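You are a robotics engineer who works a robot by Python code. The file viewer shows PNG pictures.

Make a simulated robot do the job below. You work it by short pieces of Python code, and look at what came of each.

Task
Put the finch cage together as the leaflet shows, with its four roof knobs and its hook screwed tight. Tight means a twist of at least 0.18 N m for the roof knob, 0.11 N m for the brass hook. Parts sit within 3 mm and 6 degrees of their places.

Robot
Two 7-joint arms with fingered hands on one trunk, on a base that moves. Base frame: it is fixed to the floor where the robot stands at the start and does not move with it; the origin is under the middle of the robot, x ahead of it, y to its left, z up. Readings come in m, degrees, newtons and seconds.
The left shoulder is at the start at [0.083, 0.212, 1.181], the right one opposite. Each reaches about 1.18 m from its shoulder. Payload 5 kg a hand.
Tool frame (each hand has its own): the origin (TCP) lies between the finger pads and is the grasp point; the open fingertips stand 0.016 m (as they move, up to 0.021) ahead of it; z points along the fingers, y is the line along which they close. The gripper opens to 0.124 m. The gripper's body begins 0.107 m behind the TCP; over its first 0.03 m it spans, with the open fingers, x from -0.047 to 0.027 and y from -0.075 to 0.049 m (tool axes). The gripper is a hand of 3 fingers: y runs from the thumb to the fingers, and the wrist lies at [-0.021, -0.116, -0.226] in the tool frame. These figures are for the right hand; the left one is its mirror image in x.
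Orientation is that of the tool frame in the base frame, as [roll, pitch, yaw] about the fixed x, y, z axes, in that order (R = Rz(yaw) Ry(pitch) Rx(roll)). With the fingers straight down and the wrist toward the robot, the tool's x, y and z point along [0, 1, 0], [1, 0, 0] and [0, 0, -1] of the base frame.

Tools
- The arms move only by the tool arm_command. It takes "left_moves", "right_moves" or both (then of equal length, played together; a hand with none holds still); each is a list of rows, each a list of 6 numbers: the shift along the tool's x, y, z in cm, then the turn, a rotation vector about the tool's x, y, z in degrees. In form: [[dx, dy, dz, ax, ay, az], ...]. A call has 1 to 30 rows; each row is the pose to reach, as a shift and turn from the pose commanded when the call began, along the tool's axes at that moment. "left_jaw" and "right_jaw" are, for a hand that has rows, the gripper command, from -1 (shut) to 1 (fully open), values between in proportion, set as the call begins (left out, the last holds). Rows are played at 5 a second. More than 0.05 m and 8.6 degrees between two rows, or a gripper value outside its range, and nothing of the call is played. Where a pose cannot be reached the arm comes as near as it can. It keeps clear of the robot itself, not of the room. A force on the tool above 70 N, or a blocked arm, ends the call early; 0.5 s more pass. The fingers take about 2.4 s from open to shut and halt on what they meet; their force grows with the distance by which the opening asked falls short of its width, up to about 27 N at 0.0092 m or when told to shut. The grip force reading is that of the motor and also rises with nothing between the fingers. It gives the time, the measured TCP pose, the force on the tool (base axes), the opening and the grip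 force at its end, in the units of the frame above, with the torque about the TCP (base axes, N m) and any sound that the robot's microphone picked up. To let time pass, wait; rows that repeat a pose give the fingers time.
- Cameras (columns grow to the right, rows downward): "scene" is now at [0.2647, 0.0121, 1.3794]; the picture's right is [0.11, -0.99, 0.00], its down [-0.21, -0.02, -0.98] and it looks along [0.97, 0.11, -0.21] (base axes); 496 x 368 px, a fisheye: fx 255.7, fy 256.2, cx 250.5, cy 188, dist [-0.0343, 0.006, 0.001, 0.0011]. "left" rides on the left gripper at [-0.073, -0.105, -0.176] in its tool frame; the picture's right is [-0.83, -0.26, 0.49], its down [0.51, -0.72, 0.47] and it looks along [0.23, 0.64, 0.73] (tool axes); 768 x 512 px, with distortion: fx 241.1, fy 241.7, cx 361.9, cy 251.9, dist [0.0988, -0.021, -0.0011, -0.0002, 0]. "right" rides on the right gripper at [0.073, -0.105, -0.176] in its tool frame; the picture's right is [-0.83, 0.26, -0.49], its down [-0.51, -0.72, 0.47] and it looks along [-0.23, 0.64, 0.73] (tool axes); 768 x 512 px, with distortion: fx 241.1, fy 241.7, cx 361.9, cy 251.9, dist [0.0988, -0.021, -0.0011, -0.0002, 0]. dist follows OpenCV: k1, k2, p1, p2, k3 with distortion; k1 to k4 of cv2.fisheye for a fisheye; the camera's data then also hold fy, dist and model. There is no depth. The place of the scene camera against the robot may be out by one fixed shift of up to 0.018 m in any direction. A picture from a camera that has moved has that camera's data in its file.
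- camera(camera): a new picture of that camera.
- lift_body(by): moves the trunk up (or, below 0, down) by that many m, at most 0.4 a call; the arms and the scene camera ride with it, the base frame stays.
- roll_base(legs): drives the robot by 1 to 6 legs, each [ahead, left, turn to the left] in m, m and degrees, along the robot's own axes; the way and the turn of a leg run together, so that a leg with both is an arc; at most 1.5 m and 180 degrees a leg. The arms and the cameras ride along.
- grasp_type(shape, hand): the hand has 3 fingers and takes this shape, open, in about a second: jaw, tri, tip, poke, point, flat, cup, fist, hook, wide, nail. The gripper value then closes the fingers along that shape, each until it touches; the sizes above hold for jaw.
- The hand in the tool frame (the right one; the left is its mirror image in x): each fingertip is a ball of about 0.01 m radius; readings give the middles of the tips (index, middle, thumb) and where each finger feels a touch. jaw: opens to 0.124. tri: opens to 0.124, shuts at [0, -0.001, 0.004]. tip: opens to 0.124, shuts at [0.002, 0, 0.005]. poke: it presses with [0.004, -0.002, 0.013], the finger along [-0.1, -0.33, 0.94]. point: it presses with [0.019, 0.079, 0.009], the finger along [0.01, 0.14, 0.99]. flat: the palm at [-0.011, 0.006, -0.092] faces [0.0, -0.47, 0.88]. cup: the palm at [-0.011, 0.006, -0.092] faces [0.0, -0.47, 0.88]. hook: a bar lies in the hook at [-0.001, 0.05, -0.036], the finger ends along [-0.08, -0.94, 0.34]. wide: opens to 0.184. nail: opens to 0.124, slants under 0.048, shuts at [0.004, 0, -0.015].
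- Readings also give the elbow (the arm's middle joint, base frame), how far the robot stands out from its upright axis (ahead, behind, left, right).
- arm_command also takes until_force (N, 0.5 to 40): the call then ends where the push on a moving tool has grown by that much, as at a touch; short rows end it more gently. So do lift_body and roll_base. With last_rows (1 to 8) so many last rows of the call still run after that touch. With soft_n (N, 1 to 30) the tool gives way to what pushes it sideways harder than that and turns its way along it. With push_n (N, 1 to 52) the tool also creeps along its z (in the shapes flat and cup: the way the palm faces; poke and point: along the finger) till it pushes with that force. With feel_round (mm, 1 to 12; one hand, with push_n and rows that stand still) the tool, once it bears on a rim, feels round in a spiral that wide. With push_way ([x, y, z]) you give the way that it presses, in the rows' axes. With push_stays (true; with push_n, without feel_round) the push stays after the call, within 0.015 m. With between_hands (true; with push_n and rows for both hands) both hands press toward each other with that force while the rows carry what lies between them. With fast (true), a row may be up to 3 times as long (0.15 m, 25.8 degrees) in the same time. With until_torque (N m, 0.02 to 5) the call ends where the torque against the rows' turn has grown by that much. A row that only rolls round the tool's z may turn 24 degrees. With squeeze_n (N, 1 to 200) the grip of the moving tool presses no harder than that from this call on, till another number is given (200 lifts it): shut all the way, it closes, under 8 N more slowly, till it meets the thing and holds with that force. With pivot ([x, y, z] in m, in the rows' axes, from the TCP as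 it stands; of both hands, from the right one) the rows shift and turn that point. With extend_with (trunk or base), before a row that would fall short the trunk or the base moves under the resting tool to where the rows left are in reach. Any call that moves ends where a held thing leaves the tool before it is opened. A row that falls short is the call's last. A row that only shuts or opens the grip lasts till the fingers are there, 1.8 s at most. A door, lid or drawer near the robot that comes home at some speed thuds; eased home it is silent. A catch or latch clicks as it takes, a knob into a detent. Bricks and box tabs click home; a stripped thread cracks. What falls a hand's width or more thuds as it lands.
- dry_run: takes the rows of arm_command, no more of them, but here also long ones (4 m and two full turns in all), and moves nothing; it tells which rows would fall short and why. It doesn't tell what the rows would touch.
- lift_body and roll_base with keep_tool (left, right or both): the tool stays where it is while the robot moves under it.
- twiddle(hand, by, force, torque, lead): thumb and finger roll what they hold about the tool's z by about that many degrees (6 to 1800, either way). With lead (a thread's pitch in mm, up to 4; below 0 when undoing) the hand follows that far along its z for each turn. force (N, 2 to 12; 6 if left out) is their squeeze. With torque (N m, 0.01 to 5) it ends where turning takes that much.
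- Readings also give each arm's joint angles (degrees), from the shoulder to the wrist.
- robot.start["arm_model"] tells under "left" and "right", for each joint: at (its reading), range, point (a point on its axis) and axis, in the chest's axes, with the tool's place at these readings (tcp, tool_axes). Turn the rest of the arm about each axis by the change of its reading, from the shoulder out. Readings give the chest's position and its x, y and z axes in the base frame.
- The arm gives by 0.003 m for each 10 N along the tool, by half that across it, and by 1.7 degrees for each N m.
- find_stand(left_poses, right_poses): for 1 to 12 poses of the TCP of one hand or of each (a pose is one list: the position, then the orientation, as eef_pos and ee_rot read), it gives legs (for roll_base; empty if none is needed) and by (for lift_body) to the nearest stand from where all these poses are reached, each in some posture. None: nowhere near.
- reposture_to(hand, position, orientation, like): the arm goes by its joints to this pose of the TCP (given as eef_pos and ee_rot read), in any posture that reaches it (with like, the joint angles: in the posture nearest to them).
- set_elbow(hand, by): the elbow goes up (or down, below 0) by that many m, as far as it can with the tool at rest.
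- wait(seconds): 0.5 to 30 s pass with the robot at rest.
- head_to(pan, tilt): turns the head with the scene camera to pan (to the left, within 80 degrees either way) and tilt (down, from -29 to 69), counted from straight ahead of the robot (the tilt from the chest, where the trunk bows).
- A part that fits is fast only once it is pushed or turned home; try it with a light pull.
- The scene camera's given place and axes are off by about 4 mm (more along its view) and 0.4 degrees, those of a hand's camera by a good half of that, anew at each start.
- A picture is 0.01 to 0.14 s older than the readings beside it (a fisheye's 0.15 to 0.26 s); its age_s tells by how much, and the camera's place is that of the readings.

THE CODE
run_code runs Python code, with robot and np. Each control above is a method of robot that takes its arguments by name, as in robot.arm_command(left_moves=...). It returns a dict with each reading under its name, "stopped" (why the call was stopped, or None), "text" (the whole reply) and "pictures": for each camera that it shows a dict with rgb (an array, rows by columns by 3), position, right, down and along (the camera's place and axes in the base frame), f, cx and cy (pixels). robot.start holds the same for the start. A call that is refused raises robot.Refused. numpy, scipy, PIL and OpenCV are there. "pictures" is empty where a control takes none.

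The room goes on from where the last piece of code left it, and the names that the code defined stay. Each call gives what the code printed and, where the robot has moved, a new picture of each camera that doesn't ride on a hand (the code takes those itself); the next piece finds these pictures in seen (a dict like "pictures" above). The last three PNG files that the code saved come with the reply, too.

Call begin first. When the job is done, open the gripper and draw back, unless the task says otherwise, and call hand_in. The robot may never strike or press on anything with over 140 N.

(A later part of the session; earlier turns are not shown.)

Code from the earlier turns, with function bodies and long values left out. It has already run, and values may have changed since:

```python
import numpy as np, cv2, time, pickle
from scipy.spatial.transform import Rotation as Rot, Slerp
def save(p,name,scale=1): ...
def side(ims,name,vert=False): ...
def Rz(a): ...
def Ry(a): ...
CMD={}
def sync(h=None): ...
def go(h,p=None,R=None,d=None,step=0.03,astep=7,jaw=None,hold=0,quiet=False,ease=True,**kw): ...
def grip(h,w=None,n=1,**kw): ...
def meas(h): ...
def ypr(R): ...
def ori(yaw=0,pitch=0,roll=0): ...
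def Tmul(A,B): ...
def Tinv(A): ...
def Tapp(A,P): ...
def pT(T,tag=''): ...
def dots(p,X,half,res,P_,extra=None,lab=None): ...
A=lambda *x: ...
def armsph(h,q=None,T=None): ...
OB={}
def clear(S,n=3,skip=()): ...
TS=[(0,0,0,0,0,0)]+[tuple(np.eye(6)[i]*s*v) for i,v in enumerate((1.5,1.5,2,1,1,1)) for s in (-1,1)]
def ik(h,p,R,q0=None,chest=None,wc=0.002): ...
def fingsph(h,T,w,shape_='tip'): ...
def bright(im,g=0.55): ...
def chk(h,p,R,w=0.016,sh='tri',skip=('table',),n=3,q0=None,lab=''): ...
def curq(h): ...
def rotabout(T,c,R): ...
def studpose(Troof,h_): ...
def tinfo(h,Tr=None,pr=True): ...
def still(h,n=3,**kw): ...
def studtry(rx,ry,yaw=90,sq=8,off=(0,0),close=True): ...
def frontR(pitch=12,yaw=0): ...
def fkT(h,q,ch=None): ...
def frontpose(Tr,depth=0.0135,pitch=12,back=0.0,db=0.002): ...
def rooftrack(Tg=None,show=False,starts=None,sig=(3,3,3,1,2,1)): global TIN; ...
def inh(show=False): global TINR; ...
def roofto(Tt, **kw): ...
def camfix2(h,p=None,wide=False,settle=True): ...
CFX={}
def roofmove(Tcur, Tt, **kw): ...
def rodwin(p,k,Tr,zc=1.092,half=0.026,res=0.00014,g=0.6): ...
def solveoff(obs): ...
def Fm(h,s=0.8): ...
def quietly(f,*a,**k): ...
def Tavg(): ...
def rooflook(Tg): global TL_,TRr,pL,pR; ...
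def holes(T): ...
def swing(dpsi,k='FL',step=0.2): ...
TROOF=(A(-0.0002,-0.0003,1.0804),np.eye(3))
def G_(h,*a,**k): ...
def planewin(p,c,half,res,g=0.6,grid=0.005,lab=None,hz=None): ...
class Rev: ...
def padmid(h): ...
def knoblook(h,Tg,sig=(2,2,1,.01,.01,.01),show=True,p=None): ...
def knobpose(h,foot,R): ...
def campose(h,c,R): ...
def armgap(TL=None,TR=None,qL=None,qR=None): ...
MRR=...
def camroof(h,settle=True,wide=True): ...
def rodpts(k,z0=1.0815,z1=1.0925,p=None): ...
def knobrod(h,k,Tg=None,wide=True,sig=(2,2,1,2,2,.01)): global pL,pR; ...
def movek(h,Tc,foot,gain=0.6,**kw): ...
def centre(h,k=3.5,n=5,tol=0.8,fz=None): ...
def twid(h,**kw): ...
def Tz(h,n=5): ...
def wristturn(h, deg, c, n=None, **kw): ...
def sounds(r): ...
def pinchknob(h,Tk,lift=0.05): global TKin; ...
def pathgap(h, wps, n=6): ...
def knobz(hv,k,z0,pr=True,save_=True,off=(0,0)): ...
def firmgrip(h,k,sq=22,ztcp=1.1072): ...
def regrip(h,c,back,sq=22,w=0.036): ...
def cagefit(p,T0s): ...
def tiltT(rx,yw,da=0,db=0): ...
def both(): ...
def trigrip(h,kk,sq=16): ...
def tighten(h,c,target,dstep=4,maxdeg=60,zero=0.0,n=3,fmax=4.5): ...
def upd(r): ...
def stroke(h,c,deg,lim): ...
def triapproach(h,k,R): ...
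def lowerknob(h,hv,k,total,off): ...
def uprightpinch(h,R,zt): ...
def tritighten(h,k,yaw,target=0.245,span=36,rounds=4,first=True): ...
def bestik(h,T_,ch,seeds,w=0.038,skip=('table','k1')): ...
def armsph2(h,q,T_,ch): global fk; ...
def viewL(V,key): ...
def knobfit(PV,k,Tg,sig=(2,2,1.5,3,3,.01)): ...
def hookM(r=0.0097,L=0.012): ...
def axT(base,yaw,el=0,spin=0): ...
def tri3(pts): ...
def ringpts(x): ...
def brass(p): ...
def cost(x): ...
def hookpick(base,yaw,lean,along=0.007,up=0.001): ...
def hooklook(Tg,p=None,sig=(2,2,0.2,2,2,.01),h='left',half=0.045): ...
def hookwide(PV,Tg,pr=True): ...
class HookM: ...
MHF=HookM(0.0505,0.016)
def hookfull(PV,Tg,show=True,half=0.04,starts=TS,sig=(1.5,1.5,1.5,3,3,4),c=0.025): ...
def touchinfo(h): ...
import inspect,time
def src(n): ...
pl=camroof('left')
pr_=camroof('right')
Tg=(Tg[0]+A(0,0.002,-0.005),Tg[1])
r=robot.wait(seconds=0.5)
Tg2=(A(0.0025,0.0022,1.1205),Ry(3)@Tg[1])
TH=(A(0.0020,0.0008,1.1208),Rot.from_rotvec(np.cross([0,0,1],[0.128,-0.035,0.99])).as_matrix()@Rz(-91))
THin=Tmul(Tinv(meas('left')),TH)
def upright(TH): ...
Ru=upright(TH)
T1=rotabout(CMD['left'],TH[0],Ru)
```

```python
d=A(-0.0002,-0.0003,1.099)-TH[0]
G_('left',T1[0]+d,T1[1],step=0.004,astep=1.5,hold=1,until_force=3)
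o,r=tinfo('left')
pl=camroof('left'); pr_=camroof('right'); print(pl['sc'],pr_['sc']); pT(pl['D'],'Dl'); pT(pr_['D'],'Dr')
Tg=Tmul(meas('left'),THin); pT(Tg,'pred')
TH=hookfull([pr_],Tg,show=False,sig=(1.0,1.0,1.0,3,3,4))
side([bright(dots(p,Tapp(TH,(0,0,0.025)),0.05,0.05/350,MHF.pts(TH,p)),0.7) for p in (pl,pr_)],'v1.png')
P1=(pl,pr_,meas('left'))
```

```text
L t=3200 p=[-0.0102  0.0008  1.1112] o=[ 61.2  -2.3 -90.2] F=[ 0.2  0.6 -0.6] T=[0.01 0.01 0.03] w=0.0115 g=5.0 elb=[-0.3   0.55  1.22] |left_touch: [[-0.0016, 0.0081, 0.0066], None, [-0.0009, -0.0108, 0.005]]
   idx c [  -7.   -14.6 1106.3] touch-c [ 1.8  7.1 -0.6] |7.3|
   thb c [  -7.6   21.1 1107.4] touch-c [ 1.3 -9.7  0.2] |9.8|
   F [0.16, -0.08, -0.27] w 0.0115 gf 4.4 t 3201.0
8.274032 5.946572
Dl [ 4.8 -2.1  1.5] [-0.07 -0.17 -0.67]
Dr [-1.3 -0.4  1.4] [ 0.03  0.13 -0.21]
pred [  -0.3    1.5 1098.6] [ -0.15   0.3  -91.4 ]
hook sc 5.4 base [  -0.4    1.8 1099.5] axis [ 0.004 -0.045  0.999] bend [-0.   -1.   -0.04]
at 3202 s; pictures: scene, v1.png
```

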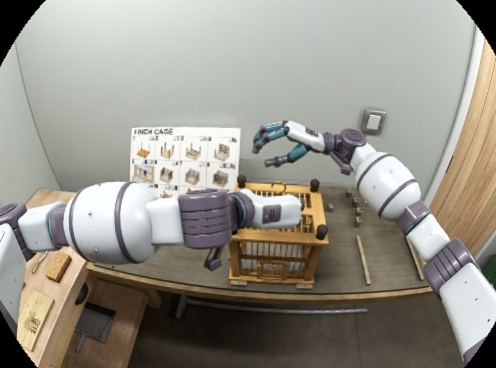

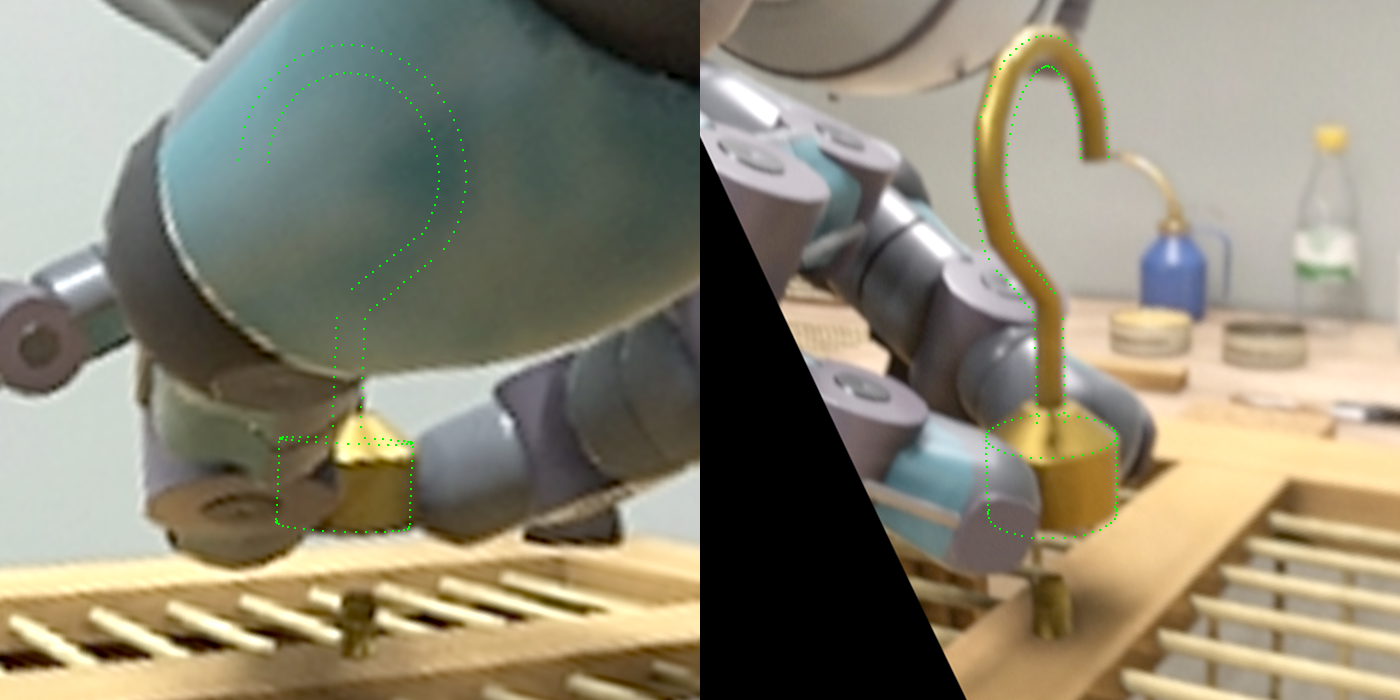

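```python
def studview(z=1.094,half=0.02):
    global pl,pr_
    pl=camroof('left',wide=False); pr_=camroof('right',wide=False)
    ims=[]
    for p in (pl,pr_):
        c=A(-0.0002,-0.0003,z); dv=c-p['position']; rt=np.cross(dv,[0,0,1]); rt/=np.linalg.norm(rt)
        P=[c+rt*s+A(0,0,dz) for s in (-0.0095,-0.0025,0.0025,0.0095) for dz in np.arange(1.0804-z,0.02,0.001)]
        ims.append(bright(dots(p,c,half,half/350,np.array(P)),0.6))
    side(ims,'v1.png')
G_('left',d=A(0.0006,-0.0019,-0.005),step=0.002,hold=1,until_force=2,filt=0)
o,r=tinfo('left')
studview()
```

```text
L t=3203 p=[-0.0096 -0.0017  1.1071] o=[ 61.1  -2.1 -90.3] F=[ 0.3 -0.1 -0.2] T=[-0.01  0.01 -0.01] w=0.0115 g=4.7 elb=[-0.3   0.55  1.22] |left_touch: [[-0.0014, 0.0079, 0.0064], None, [-0.0016, -0.0108, 0.0049]]
   idx c [  -6.2  -17.3 1102.4] touch-c [ 1.9  7.6 -0. ] |7.8|
   thb c [  -6.8   18.5 1103.5] touch-c [ 2.1 -8.6  0.3] |8.9|
   F [0.12, 0.01, -0.03] w 0.0115 gf 4.7 t 3203.9
at 3205 s; pictures: scene, v1.png
```

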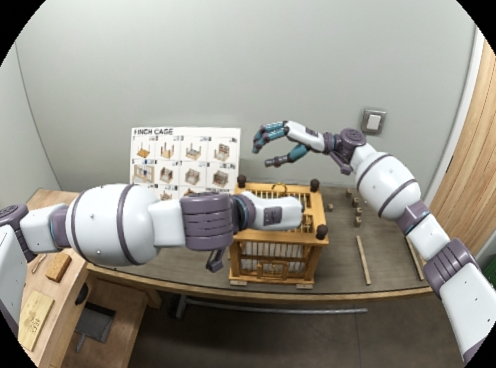

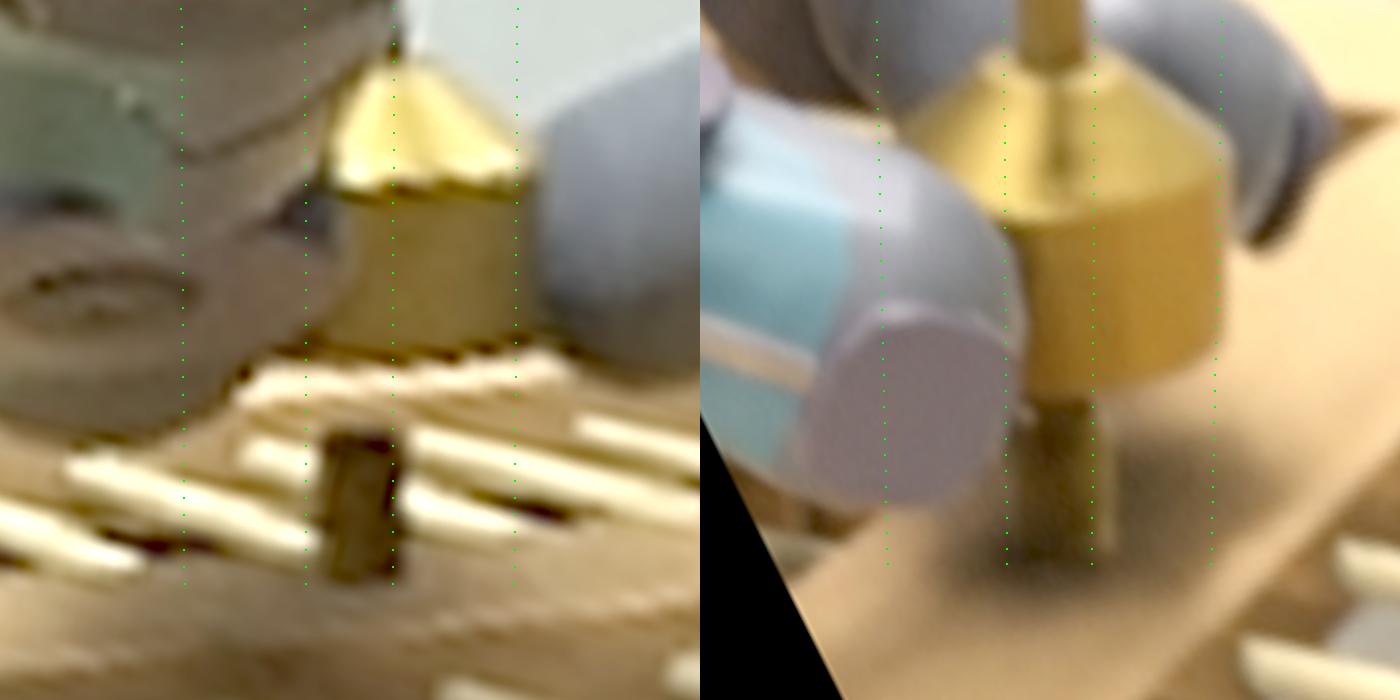

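```python
z0=meas('left')[0][2]
r=go('left',d=A(0.0003,0.0004,-0.003),step=0.001,hold=1,until_force=2,filt=0,ease=False)
for i in range(4):
    if r['stopped']: break
    r=go('left',d=A(0,0,-0.0015),step=0.0005,hold=1,until_force=2,filt=0,ease=False,quiet=True)
    F,Tq,rr=Fm('left'); print(np.round(meas('left')[0]*1000,1),'dz %.1f'%((meas('left')[0][2]-z0)*1000),np.round(F,2),r['stopped'],sounds(r))
    if np.linalg.norm(F)>1.0: break
o,r=tinfo('left')
studview(1.09)
```

```text
L t=3206 p=[-0.01   -0.0033  1.1037] o=[ 61.2  -2.2 -90.2] F=[-0.5 -0.  -0.4] T=[-0.   -0.02 -0.03] w=0.0115 g=4.3 elb=[-0.3   0.55  1.21] |left_touch: [[-0.0018, 0.0071, 0.0071], None, [-0.001, -0.0114, 0.0052]]
[  -9.8   -1.8 1101.5] dz -5.7 [-0.01  0.08 -0.34] None []
[ -10.2   -1.1 1100.6] dz -6.6 [-1.03 -0.96 -0.05] None []
   idx c [  -7.   -13.7 1095.9] touch-c [1.8 5.9 0.1] |6.2|
   thb c [  -7.4   15.8 1098.8] touch-c [ 3.5 -7.3 -1.1] |8.1|
   F [-1.18, -1.5, -0.05] w 0.0127 gf 4.3 t 3210.3
at 3211 s; pictures: scene, v1.png
```

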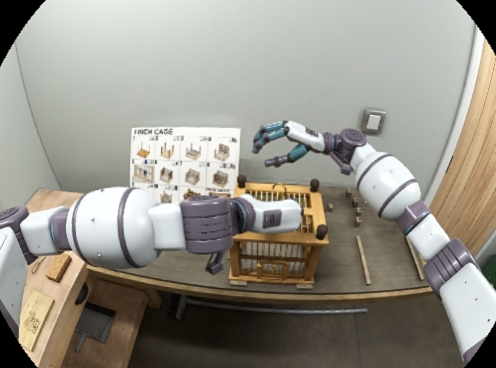

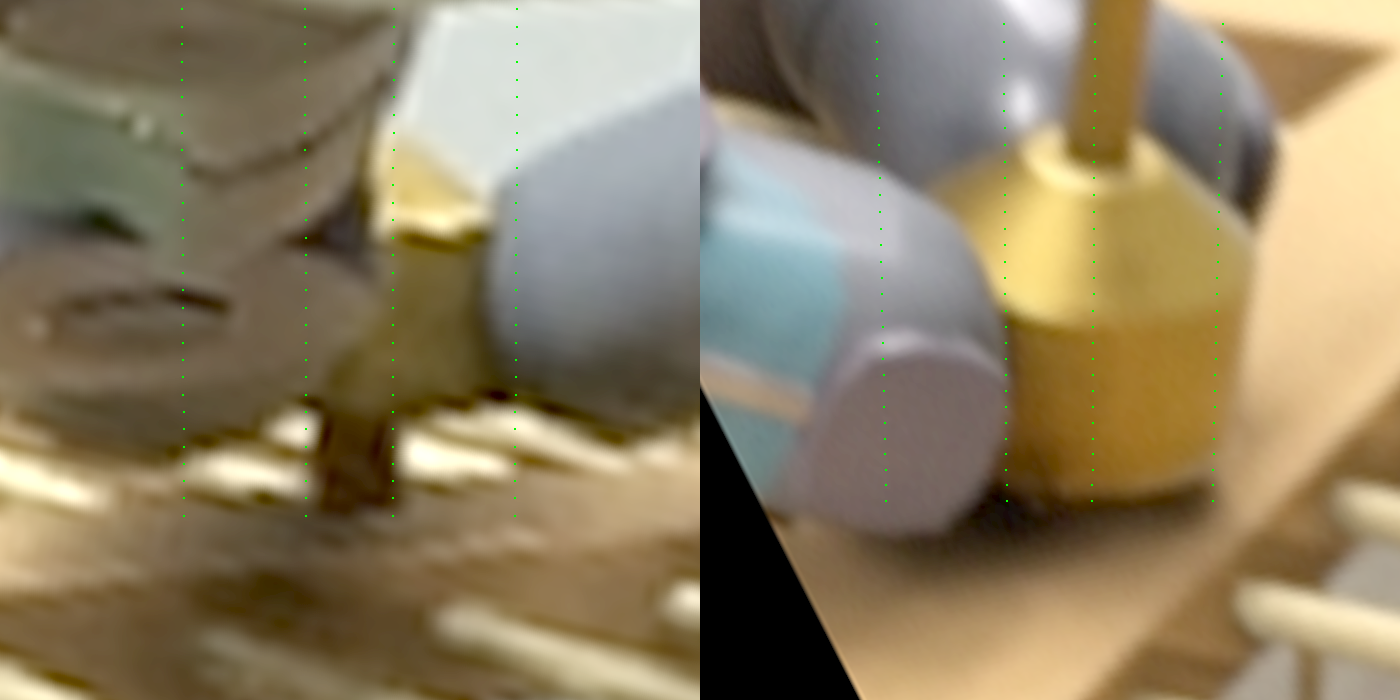

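```python
Tg=(A(0.0008,0,1.0865),Ry(6)@Rz(-91))
TH=hookfull([pr_],Tg,show=False,starts=TS[:1],sig=(1.0,1.0,1.0,3,3,6))
side([bright(dots(p,Tapp(TH,(0,0,0.025)),0.05,0.05/350,MHF.pts(TH,p)),0.7) for p in (pl,pr_)],'v1.png')
```

```text
hook sc 4.8 base [   1.7   -1.7 1086.6] axis [0.091 0.02  0.996] bend [-0.01 -1.    0.02]
at 3211 s; pictures: v1.png
```

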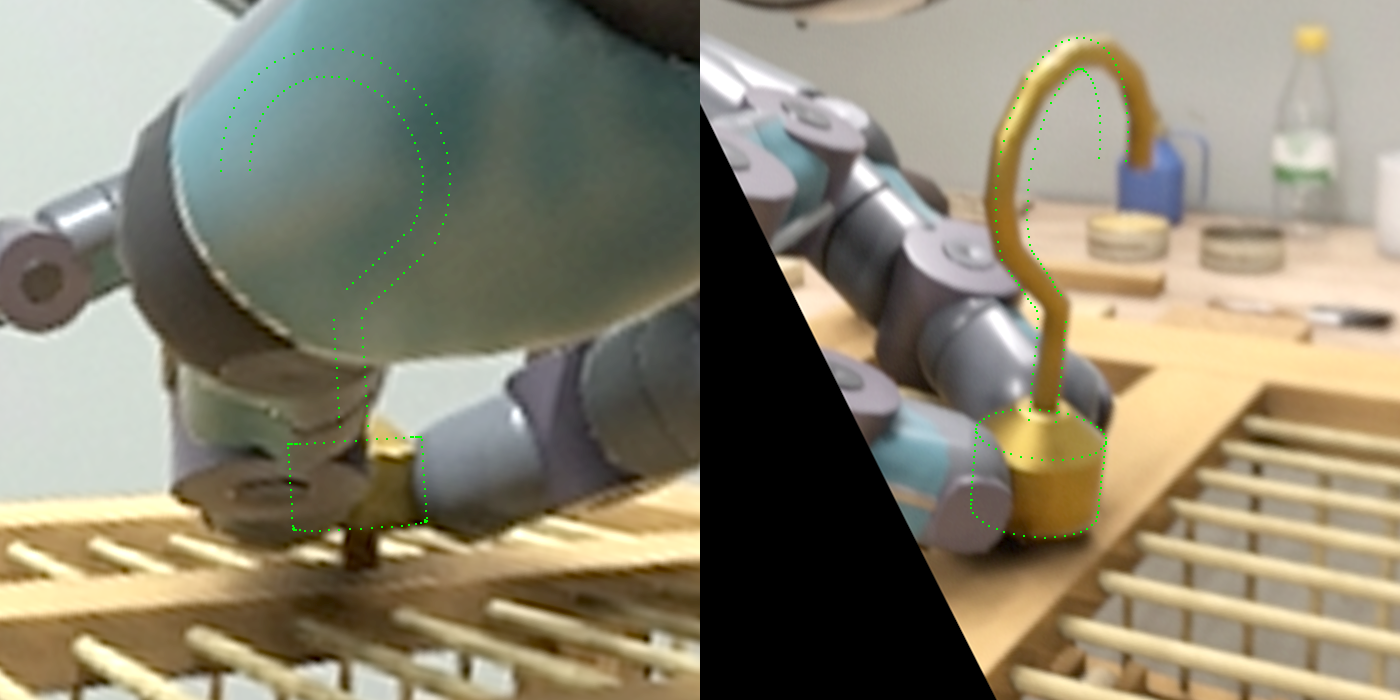

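```python
r=go('left',d=A(0,0,-0.001),step=0.0005,hold=0,filt=0,ease=False,quiet=True)
grip('left',0.024,n=3)
o,r=tinfo('left'); print(sounds(r))
pl=camroof('left',wide=False); pr_=camroof('right',wide=False)
Tg=(A(0.0,0,1.085),Ry(2)@Rz(-105))
TH=hookfull([pr_],Tg,show=False,starts=TS,sig=(1.0,1.0,1.0,3,3,10))
side([bright(dots(p,Tapp(TH,(0,0,0.025)),0.05,0.05/350,MHF.pts(TH,p)),0.7) for p in (pl,pr_)],'v1.png')
```

```text
L t=3214 p=[-0.0099 -0.0024  1.1003] o=[ 61.2  -2.1 -90.2] F=[-0.3  0.3  0.5] T=[-0.02 -0.02  0.  ] w=0.0263 g=0.0 elb=[-0.3   0.55  1.21] |left_mean force: [-1.25, -0.51, -0.01]
   idx c [  -6.9  -25.  1096.7]
   thb c [  -5.7   21.  1097.4]
   F [0.38, 0.26, 0.13] w 0.0262 gf 0.0 t 3214.6
[]
hook sc 4.8 base [   2.    -3.9 1086. ] axis [0.013 0.006 1.   ] bend [-0.16 -0.99  0.01]
at 3216 s; pictures: scene, v1.png
```

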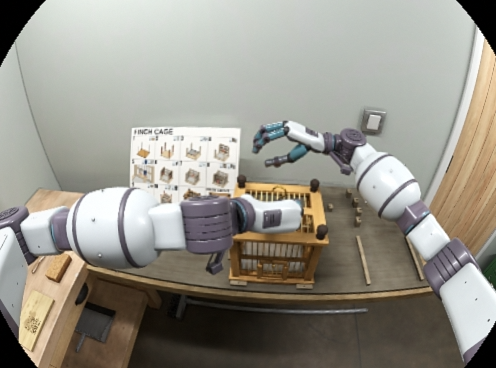

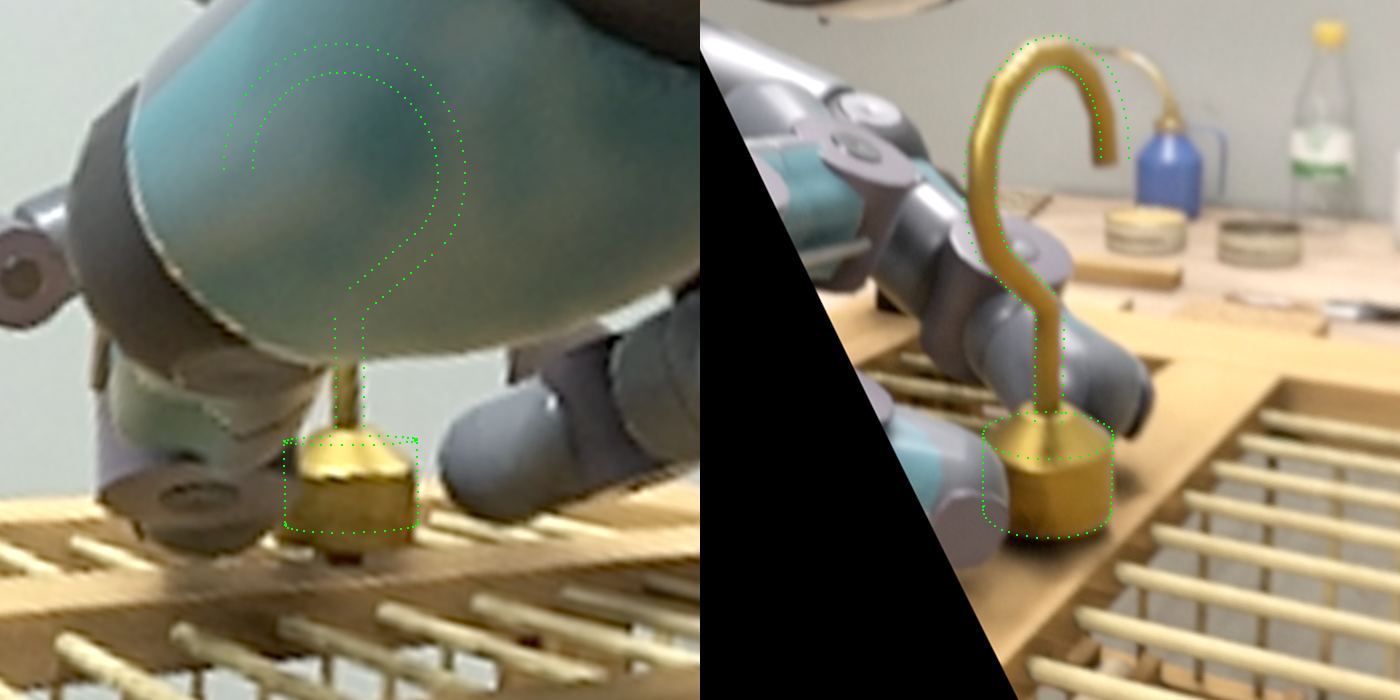

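```python
grip('left',0.036,n=2,quiet=True)
zt=CMD['left'][1][:,2]
G_('left',d=-zt*0.035+A(0,0,0.002),step=0.004,until_force=2)
G_('left',d=-zt*0.035+A(0,0,0.01),step=0.008,hold=1)
pl=camroof('left',wide=True); pr_=camroof('right',wide=False)
Tg=(A(-0.0002,-0.0003,1.0835),Rz(-100))
TH=hookfull([pl,pr_],Tg,show=False,starts=TS,sig=(0.7,0.7,1.0,2,2,10))
side([bright(dots(p,Tapp(TH,(0,0,0.03)),0.045,0.045/350,MHF.pts(TH,p)),0.7) for p in (pl,pr_)],'v1.png')
```

```text
L t=3219 p=[-0.0401  0.0003  1.1189] o=[ 61.2  -2.4 -90.3] F=[-0.1  0.4 -0.8] T=[-0.   -0.01 -0.02] w=0.0359 g=0.0 elb=[-0.3   0.56  1.22]
L t=3221 p=[-0.0706  0.0009  1.1454] o=[ 61.2  -2.3 -90.2] F=[-0.1 -0.6 -1. ] T=[-0.02  0.02  0.03] w=0.0359 g=0.1 elb=[-0.3   0.56  1.23]
hook sc 13.8 base [   1.    -1.4 1085.3] axis [-0.007  0.012  1.   ] bend [-0.11 -0.99  0.01]
at 3222 s; pictures: scene, v1.png
```

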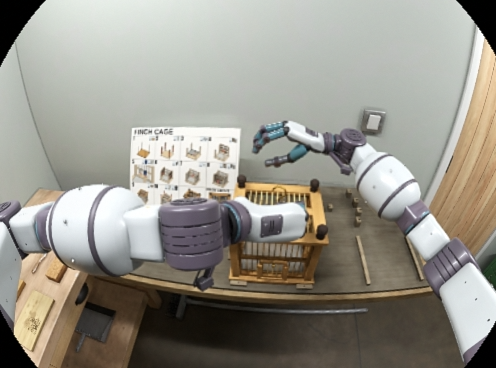

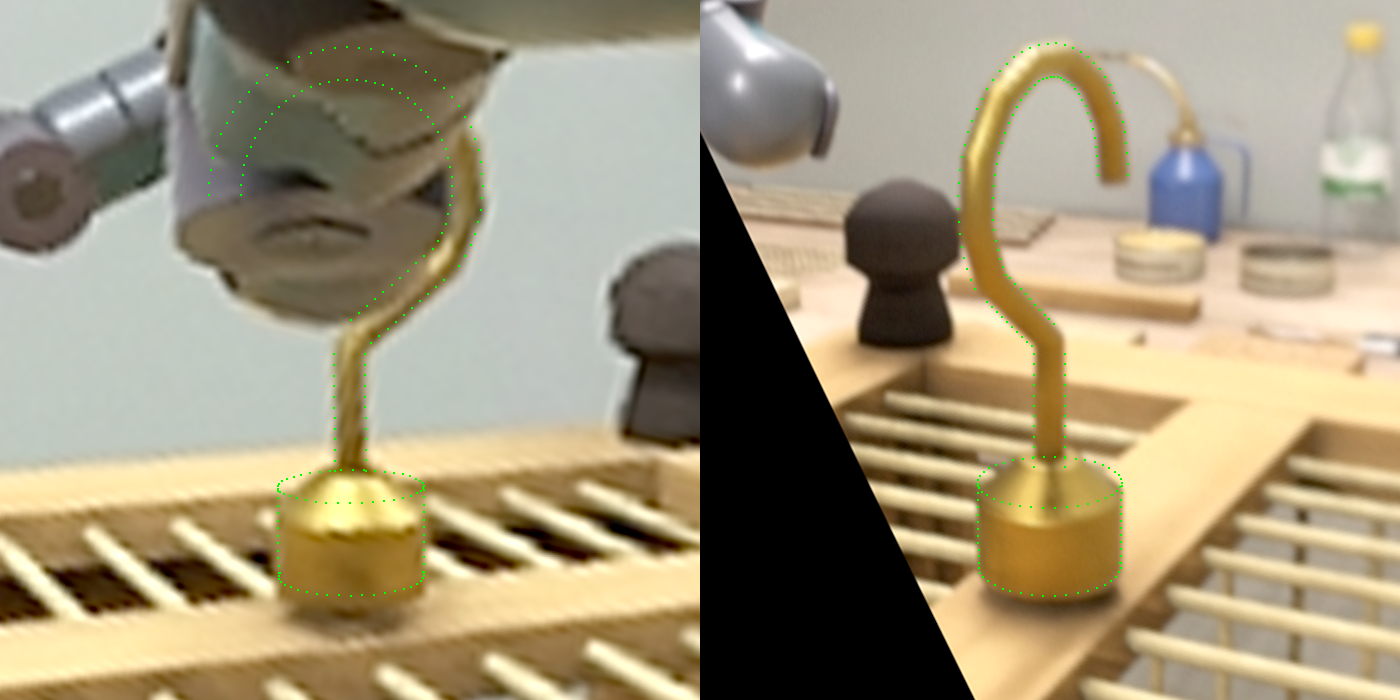

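```python
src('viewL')
OB['hook']=None; del OB['hook']
print(OB['kFL'],OB['stud'])
for h in ('right','left'):
    print(h)
    for y0,q0 in ((60,np.array([90,50,-70,100,90,-30,0.])),):
        out={}
        for sg in (1,-1):
            q=q0 if h=='right' else np.array([90,50,-70,100,0,-30,0.])
            ys=y0 if h=='right' else -y0
            for k in range(0,12):
                y=ys+sg*15*k; R=ori(y,0); s=ik(h,A(0,0,1.149),R,q); q=s[0]; out[y]=s
        for y in sorted(out): print(y,np.round(out[y][0]),'err %.4f marg %.0f'%out[y][1:])
print({k:v['range'] if isinstance(v,dict) else v for k,v in enumerate(robot.start['arm_model']['right']['joints'])} if 'joints' in robot.start['arm_model']['right'] else robot.start['arm_model']['right'].keys())
```

```text
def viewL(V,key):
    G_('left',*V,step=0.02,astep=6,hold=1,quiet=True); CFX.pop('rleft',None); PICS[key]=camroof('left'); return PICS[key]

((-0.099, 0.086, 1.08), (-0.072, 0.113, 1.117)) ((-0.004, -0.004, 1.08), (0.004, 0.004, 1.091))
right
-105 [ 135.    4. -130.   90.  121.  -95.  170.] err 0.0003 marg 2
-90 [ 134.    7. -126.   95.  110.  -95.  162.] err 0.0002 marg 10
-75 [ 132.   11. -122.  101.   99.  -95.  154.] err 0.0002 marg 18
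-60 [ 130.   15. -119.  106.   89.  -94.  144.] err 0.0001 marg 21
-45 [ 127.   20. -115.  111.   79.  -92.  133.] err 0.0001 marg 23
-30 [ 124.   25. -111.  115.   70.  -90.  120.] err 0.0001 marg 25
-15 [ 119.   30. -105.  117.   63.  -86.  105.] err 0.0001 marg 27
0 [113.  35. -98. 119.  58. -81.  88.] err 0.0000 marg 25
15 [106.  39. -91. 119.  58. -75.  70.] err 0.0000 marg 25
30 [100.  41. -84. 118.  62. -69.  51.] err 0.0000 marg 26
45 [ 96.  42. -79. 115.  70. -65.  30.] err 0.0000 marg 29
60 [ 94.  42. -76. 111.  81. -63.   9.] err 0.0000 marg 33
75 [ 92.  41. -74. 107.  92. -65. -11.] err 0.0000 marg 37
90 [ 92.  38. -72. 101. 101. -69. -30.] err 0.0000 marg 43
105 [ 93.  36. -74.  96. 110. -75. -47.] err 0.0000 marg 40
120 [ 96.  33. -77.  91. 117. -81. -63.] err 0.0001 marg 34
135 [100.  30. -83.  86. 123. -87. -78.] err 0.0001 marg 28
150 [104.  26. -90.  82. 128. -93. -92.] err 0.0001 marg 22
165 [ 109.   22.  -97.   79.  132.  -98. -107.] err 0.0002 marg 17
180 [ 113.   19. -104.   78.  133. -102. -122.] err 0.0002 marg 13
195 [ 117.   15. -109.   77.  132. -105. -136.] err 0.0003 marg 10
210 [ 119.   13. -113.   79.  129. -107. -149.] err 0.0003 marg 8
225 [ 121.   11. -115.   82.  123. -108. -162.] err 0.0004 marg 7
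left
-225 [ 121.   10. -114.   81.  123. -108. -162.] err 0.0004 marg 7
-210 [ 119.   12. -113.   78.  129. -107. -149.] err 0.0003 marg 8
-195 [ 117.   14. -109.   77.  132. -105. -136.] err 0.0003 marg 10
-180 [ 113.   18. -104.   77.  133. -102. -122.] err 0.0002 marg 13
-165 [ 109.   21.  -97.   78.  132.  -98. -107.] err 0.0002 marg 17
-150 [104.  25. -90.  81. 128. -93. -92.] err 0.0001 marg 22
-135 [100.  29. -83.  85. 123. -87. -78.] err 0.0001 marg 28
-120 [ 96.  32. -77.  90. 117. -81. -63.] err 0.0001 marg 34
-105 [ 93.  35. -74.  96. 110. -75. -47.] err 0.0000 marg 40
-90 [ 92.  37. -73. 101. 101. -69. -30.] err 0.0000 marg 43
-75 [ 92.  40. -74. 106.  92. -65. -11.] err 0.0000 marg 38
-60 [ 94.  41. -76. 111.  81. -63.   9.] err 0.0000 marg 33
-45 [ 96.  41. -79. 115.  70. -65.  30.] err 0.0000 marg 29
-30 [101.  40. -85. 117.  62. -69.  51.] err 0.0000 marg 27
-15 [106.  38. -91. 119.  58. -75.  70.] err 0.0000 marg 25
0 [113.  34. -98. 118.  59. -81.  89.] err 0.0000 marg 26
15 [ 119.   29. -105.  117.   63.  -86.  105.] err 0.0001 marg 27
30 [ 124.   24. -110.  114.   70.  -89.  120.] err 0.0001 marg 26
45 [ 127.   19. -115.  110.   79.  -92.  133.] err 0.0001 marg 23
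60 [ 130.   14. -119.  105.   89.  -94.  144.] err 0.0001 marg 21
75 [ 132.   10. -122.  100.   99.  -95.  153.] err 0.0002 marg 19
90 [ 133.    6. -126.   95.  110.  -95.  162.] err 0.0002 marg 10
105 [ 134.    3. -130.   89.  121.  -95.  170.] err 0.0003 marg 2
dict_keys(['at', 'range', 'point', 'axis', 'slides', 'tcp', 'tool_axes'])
at 3222 s; pictures: none, as the robot has not moved
```

```python
OB['hook']=((-0.019,-0.019,1.08),(0.019,0.019,1.153))
camLm=np.array([[-0.83,-0.26,0.49],[0.51,-0.72,0.47],[0.23,0.64,0.73]]).T
sweep=[]
q=np.array([94,42,-76,111,81,-63,9.])
for y in (60,20,-20,-55):
    s=ik('right',A(0,0,1.149),ori(y,0),q); q=s[0]; sweep.append(((A(0,0,1.149),ori(y,0)),q))
q=sweep[0][1]
for y in (100,135,175):
    s=ik('right',A(0,0,1.149),ori(y,0),q); q=s[0]; sweep.append(((A(0,0,1.149),ori(y,0)),q))
for T_,q in sweep: print(round(ypr(T_[1])[2]),clear(armsph('right',q,T_),2))
X=A(0,0,1.11); res=[]; q0=curq('left'); t0=time.time()
for cp in [(-0.17,0.02,1.115),(-0.17,0.04,1.14),(-0.19,0.0,1.115),(-0.04,0.19,1.12),(0,0.2,1.12),(-0.13,0.19,1.12),(-0.19,0.05,1.12)]:
    for yaw in (-30,-15,0,15,30,45,60,75):
        for pit in (0,20,40,60):
            R=ori(yaw,pit); p=campose('left',cp,R)
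            v=camLm.T@(R.T@(X-A(*cp)))
            if v[2]<0.3*np.linalg.norm(v): continue
            u=362+241*v[0]/v[2]; w=252+241*v[1]/v[2]
            if not (400<u<680 and 80<w<430): continue
            s=ik('left',p,R,q0)
            if s[1]>0.002 or s[2]<10: continue
            T_=(p,R); c=clear(armsph('left',s[0],T_)+fingsph('left',T_,0.036,'tip'),1)[0]
            if c[0]<0.02: continue
            g=min(armgap(TL=T_,qL=s[0],TR=Tr,qR=qr) for Tr,qr in sweep)
            res.append((round(min(c[0],g),3),cp,yaw,pit,round(u),round(w),c,round(g,3),np.round(s[0]).tolist()))
res.sort(key=lambda x:-x[0])
for x in res[:25]: print(x)
```

```text
60 [(0.077, 11, 'hook'), (0.08, 6, 'hook')]
20 [(0.077, 11, 'hook'), (0.08, 6, 'hook')]
-20 [(0.077, 11, 'hook'), (0.081, 6, 'hook')]
-55 [(0.076, 11, 'hook'), (0.08, 6, 'hook')]
100 [(0.077, 11, 'hook'), (0.08, 6, 'hook')]
135 [(0.076, 11, 'hook'), (0.08, 6, 'hook')]
175 [(0.077, 11, 'hook'), (0.08, 6, 'hook')]
(0.028, (-0.13, 0.19, 1.12), -30, 60, 569, 207, (0.028, 42, 'kBL'), np.float64(0.09), [30.0, 45.0, -26.0, 117.0, 9.0, -13.0, 40.0])
(0.02, (-0.17, 0.04, 1.14), 15, 60, 615, 234, (0.02, 26, 'kFL'), np.float64(0.069), [24.0, 24.0, -31.0, 133.0, -48.0, -65.0, 54.0])
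(np.float64(-0.011), (-0.17, 0.04, 1.14), -15, 60, 453, 307, (0.021, 29, 'roof'), np.float64(-0.011), [34.0, 35.0, -38.0, 128.0, -26.0, -43.0, 59.0])
at 3223 s; pictures: scene
```

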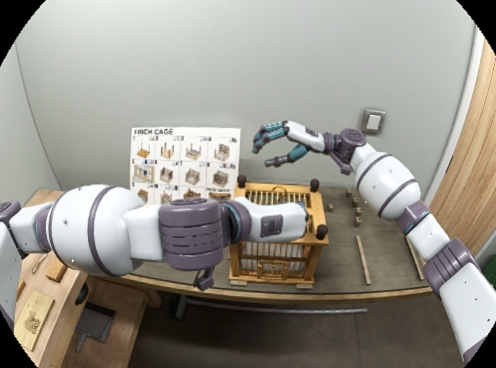

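```python
res=[]
for cp in [(-0.10,0.20,1.13),(-0.07,0.20,1.135),(-0.10,0.23,1.13),(-0.05,0.22,1.135),(-0.18,0.05,1.15),(-0.2,0.07,1.135)]:
    for yaw in (-55,-45,-35,-25,5,15):
        for pit in (60,70,80):
            R=ori(yaw,pit); p=campose('left',cp,R)
            v=camLm.T@(R.T@(X-A(*cp)))
            if v[2]<0.3*np.linalg.norm(v): continue
            u=362+241*v[0]/v[2]; w=252+241*v[1]/v[2]
            if not (430<u<660 and 80<w<430): continue
            s=ik('left',p,R,q0)
            if s[1]>0.002 or s[2]<10: continue
            T_=(p,R); c=clear(armsph('left',s[0],T_)+fingsph('left',T_,0.036,'tip'),1)[0]
            if c[0]<0.025: continue
            g=min(armgap(TL=T_,qL=s[0],TR=Tr,qR=qr) for Tr,qr in sweep)
            res.append((round(min(c[0],g),3),cp,yaw,pit,round(u),round(w),c,round(g,3),np.round(s[0]).tolist()))
res.sort(key=lambda x:-x[0])
for x in res[:25]: print(x)
```

```text
(0.055, (-0.1, 0.23, 1.13), -45, 80, 637, 323, (0.055, 29, 'kBL'), np.float64(0.068), [42.0, 52.0, -38.0, 108.0, 38.0, 21.0, 21.0])
(0.054, (-0.1, 0.23, 1.13), -35, 60, 619, 196, (0.054, 32, 'roof'), np.float64(0.115), [38.0, 51.0, -32.0, 111.0, 29.0, -4.0, 28.0])
(0.041, (-0.1, 0.23, 1.13), -55, 80, 568, 349, (0.041, 29, 'kBL'), np.float64(0.054), [57.0, 57.0, -58.0, 105.0, 43.0, 32.0, 25.0])
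(0.041, (-0.05, 0.22, 1.135), -55, 80, 653, 332, (0.041, 29, 'kBL'), np.float64(0.071), [60.0, 51.0, -57.0, 98.0, 36.0, 31.0, 32.0])
(0.039, (-0.07, 0.2, 1.135), -55, 80, 606, 352, (0.039, 28, 'kBL'), np.float64(0.047), [61.0, 52.0, -60.0, 102.0, 43.0, 30.0, 25.0])
(0.038, (-0.1, 0.2, 1.13), -45, 80, 617, 335, (0.038, 29, 'kBL'), np.float64(0.054), [48.0, 53.0, -48.0, 109.0, 55.0, 23.0, 6.0])
(0.038, (-0.18, 0.05, 1.15), 5, 70, 615, 316, (0.038, 26, 'kFL'), np.float64(0.047), [33.0, 38.0, -42.0, 134.0, -51.0, -63.0, 71.0])
(np.float64(0.037), (-0.1, 0.2, 1.13), -55, 80, 552, 359, (0.037, 29, 'kBL'), np.float64(0.037), [56.0, 54.0, -57.0, 106.0, 44.0, 29.0, 22.0])
(0.032, (-0.1, 0.2, 1.13), -35, 70, 641, 253, (0.032, 32, 'kBL'), np.float64(0.082), [34.0, 43.0, -26.0, 112.0, 23.0, -0.0, 27.0])
(0.031, (-0.05, 0.22, 1.135), -45, 60, 633, 202, (0.031, 29, 'kBL'), np.float64(0.113), [58.0, 53.0, -54.0, 102.0, 14.0, 7.0, 51.0])
(0.028, (-0.1, 0.23, 1.13), -45, 70, 588, 272, (0.028, 32, 'kBL'), np.float64(0.083), [49.0, 56.0, -47.0, 108.0, 46.0, 15.0, 17.0])
(0.025, (-0.1, 0.2, 1.13), -35, 60, 598, 210, (0.025, 32, 'kBL'), np.float64(0.097), [38.0, 48.0, -33.0, 112.0, 23.0, -7.0, 31.0])
(np.float64(-0.017), (-0.2, 0.07, 1.135), -25, 80, 482, 399, (0.035, 29, 'hook'), np.float64(-0.017), [22.0, 28.0, -25.0, 129.0, -48.0, -15.0, 74.0])
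at 3223 s; pictures: none, as the robot has not moved
```

```python
RV=ori(-32,60); pV=campose('left',(-0.105,0.23,1.132),RV); print(np.round(pV,3))
wps=[(A(-0.09,0.04,1.18),CMD['left'][1]),(A(-0.03,0.2,1.19),ori(-20,60)),(pV,RV)]
g,c=pathgap('left',wps)
if g>0.035 and c>0.025:
    for w in wps: G_('left',*w,step=0.015,astep=5)
    print(np.round(curq('left')))
    CFX.pop('rleft',None); pl=camroof('left'); pr_=camroof('right',wide=False); save(pl,'l.png')
    TH=hookfull([pl,pr_],(A(-0.0002,-0.0003,1.084),Rz(-98)),show=False,starts=TS,sig=(0.7,0.7,1.0,2,2,10))
    side([bright(dots(p,Tapp(TH,(0,0,0.03)),0.045,0.045/350,MHF.pts(TH,p)),0.7) for p in (pl,pr_)],'v1.png')
```

```text
[0.107 0.183 1.135]
gap 0.087 room (0.04, 29, 'kFL') q [ 34.  49. -27. 113.  27.  -8.  27.]
ODD left hand out of reach, approached as far as the arm can: row 4 (row 4: joint 4 at its end (1 is at the shoulder); short by 0.006 m and 0.0 degrees)
!! off by [ 0.0072 -0.0145 -0.013 ] 0.1 time: 3224.5
left_eef_pos: [0.7034, -0.0133, 1.167]
left_ee_rot: [175.4, -61.1, 11.2]
left_wrist_force: [-0.5, 0.6, 0.2]
left_ft_torque: [-0.02, 0.01, -0.01]
left_gripper_width: 0.0361
left_grip_force: 0.0
left_shape: tip
left_fingertips: [[-0.0011, 0.0274, 0.0051], [0.0132, -0.004, -0.0571], [-0.00
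L t=3224 p=[-0.0828  0.0255  1.167 ] o=[ 61.2  -2.2 -90.2] F=[-0.4  0.7  0.2] T=[-0.02  0.01 -0.01] w=0.0361 g=0.0 elb=[-0.33  0.58  1.25] STOP:off |left hand out of reach, approached as far as the arm can: row 4 (row 4: joint 4 at its end (1 is at the shoulder); short by 0.006 m and 0.0 degrees)
Traceback (most recent call last):
  File "code429", line 5, in <module>
    for w in wps: G_('left',*w,step=0.015,astep=5)
                  ~~^^^^^^^^^^^^^^^^^^^^^^^^^^^^^^
  File "code307", line 4, in G_
    assert not r['stopped'], 'stopped: '+str(r['stopped'])[:100]
           ^^^^^^^^^^^^^^^^
AssertionError: stopped: off
at 3225 s; pictures: scene
```

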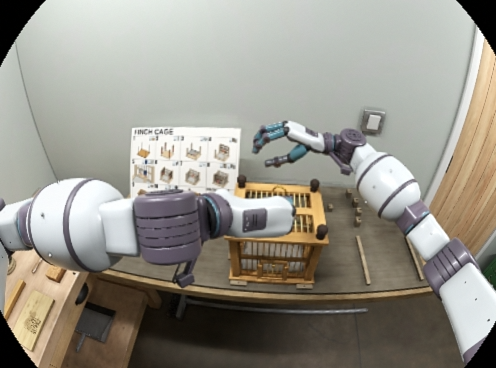

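```python
sync('left'); print(np.round(curq('left')))
R0=CMD['left'][1]
wps=[(A(-0.055,0.07,1.18),R0),(A(0.0,0.18,1.19),ori(-20,60)),(pV,RV)]
g,c=pathgap('left',wps)
if g>0.035 and c>0.02:
    for w in wps: G_('left',*w,step=0.015,astep=5); print(np.round(curq('left')))
    CFX.pop('rleft',None); pl=camroof('left'); pr_=camroof('right',wide=False); save(pl,'l.png')
    TH=hookfull([pl,pr_],(A(-0.0002,-0.0003,1.084),Rz(-98)),show=False,starts=TS,sig=(0.7,0.7,1.0,2,2,10))
    side([bright(dots(p,Tapp(TH,(0,0,0.03)),0.045,0.045/350,MHF.pts(TH,p)),0.7) for p in (pl,pr_)],'v1.png')
```

```text
[ 82.  54. -78. 144.  21. -52.  -6.]
gap 0.087 room (0.035, 42, 'hook') q [ 34.  49. -27. 113.  27.  -8.  27.]
L t=3227 p=[-0.0537  0.0703  1.1794] o=[ 61.2  -2.2 -90.2] F=[-0.2 -0.4 -0.4] T=[ 0.03  0.01 -0.01] w=0.0361 g=0.0 elb=[-0.36  0.62  1.28]
[ 85.  61. -79. 141.  27. -44. -10.]
L t=3232 p=[-0.0012  0.1797  1.1903] o=[  0.  -59.9 -20.1] F=[-0.3  0.4 -0.5] T=[ 0.03  0.03 -0.03] w=0.0361 g=0.0 elb=[-0.51  0.61  1.11]
[ 29.  59. -28. 136. -19. -34.  75.]
L t=3235 p=[0.1103 0.1829 1.1347] o=[ -0.2 -60.1 -31.6] F=[-0.2 -0.1  0.3] T=[-0.01  0.01  0.02] w=0.0361 g=0.0 elb=[-0.46  0.59  1.09]
[ 39.  53. -35. 113. -16.  -7.  73.]
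hook sc 12.6 base [   0.4   -0.2 1084.4] axis [-0.022  0.051  0.998] bend [-0.12 -0.99  0.05]
at 3236 s; pictures: scene, l.png, v1.png
```

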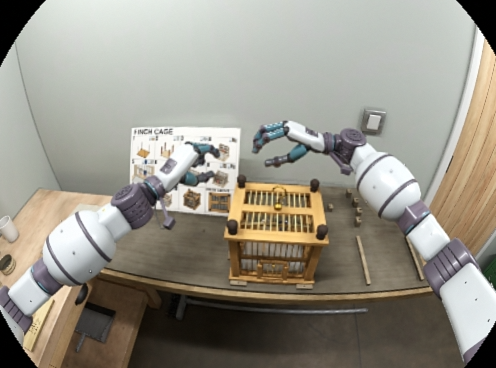

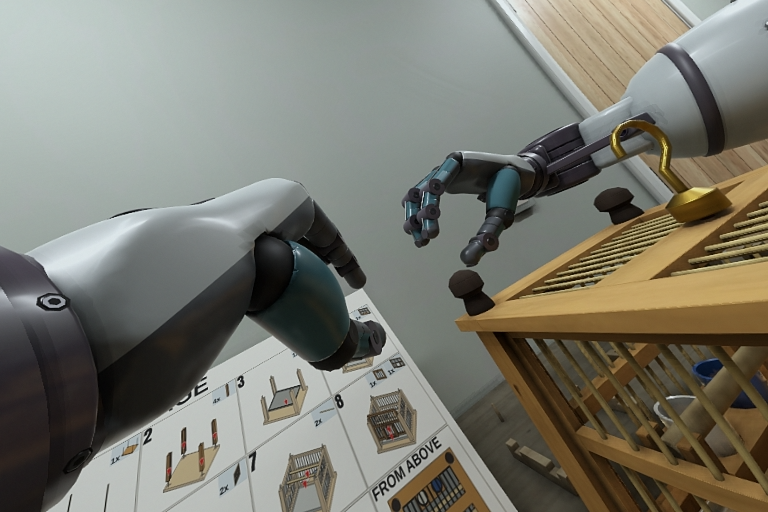

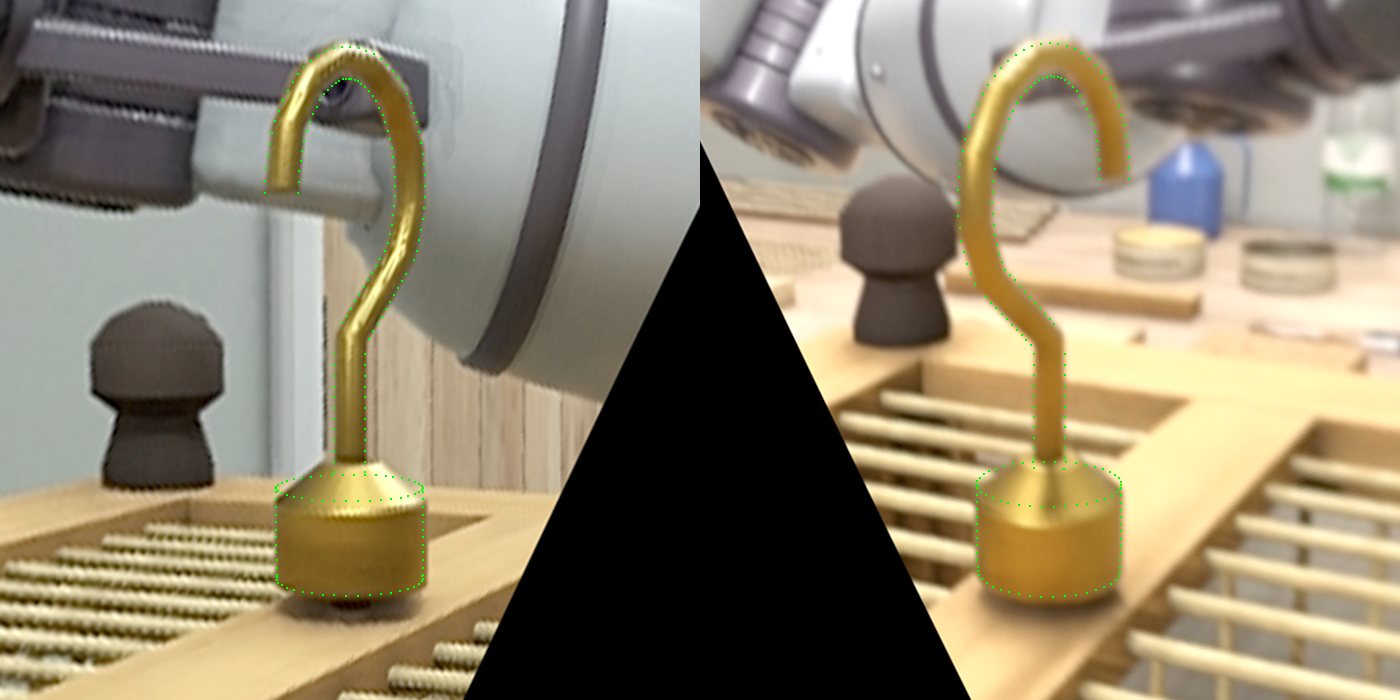

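```python
HREF=pl; THref=TH
wps=[(A(0.14,-0.04,1.20),CMD['right'][1]),(A(0.08,-0.07,1.235),ori(80,20)),(A(0,0,1.21),ori(60,0))]
g,c=pathgap('right',wps)
if g>0.03 and c>0.02:
    for w in wps: G_('right',*w,step=0.015,astep=5,quiet=True); print(np.round(curq('right')))
    for w in (0.05,0.024,0.014,0.006,None):
        r=grip('right',w,n=3,quiet=True,squeeze_n=5); r=robot.wait(seconds=0.5); upd(r)
        print(w,r['right_gripper_width'],np.round(np.array(r['right_fingertips'])*1000,1).tolist())
    grip('right',0.03,n=2)
```

```text
gap 0.102 room (0.042, 42, 'hook') q [100.  42. -76. 110.  86. -65.   9.]
[ 70.  33. -45.  72. 141. -65. -76.]
[ 89.  46. -63.  93. 115. -60. -40.]
[102.  42. -78. 110.  87. -64.  10.]
0.05 0.0483 [[12.4, 35.3, 5.9], [-12.4, 33.6, 4.5], [0.7, -34.9, 3.0]]
0.024 0.025 [[12.4, 22.0, 4.6], [-12.7, 21.9, 5.0], [0.1, -23.5, 3.2]]
0.014 0.0147 [[12.2, 17.2, 4.5], [-12.2, 17.0, 4.4], [-0.6, -17.5, 2.5]]
0.006 0.0059 [[12.7, 12.6, 4.9], [-11.7, 13.0, 4.8], [0.1, -13.7, 4.1]]
None 0.0 [[11.9, 5.9, 5.2], [-11.9, 5.4, 5.3], [0.1, -7.2, 2.9]]
R t=3257 p=[0.0012 0.001  1.2092] o=[ 0.1  0.  59.9] F=[0.2 0.2 0.1] T=[-0.03  0.02  0.03] w=0.0275 g=0.0 elb=[-0.23 -0.5   1.35] |right_mean force: [-0.01, 0.03, -0.07]
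at 3257 s; pictures: scene
```

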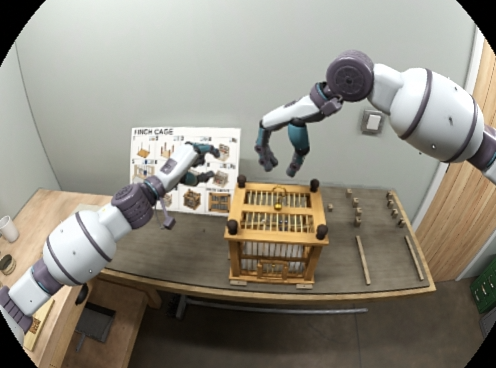

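```python
CH=A(0,-0.0004,0.0045)   # pad centre of the flat pinch, tool frame
SX=A(-0.0002,-0.0003,0)
def hpose(yaw,zpad,c=None):
    R=ori(yaw,0); c=SX if c is None else c
    return A(c[0],c[1],zpad)-R@CH,R
for y in (100,140,173):
    G_('right',*hpose(y,1.20),step=0.01,astep=6,quiet=True); print(np.round(curq('right')),np.round(meas('right')[0]*1000,1))
G_('right',*hpose(173,1.172),step=0.005,hold=1,until_force=2)
def hlook(Tg=None,half=0.05,right=True,fitit=True):
    global pl,pr_,TH
    pl=camroof('left',wide=False); PV=[pl]
    if right:
        CFX.pop('rright',None); pr_=camroof('right'); PV.append(pr_); pT(pr_['D'],'Dr')
    if fitit: TH=hookfull(PV,Tg if Tg is not None else TH,show=False,starts=TS[:1],sig=(0.5,0.5,1.0,1.5,1.5,10))
    side([bright(dots(p,A(0,0,1.125),half,half/350,MHF.pts(TH,p)),0.7) for p in PV],'v1.png')
hlook((A(0,0,1.084),Rz(-97)),half=0.06)
```

```text
[ 98.  36. -74.  97. 111. -75. -40.] [   1.2    0.6 1203.9]
[ 98.  27. -73.  84. 121. -98. -77.] [   0.1    0.5 1202.4]
[ 107.   21.  -87.   78.  128. -110. -108.] [  -1.1    0.3 1205.1]
R t=3267 p=[-0.0009 -0.0009  1.1775] o=[  0.2  -0.1 173. ] F=[ 0.2 -0.2  0.6] T=[-0.01  0.   -0.01] w=0.0276 g=0.0 elb=[-0.15 -0.35  1.39]
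Dr [-2.  -4.   1.1] [-0.17  0.11 -0.36]
hook sc 13.3 base [   0.9   -1.6 1084.1] axis [-0.015  0.047  0.999] bend [-0.12 -0.99  0.04]
at 3268 s; pictures: scene, v1.png
```

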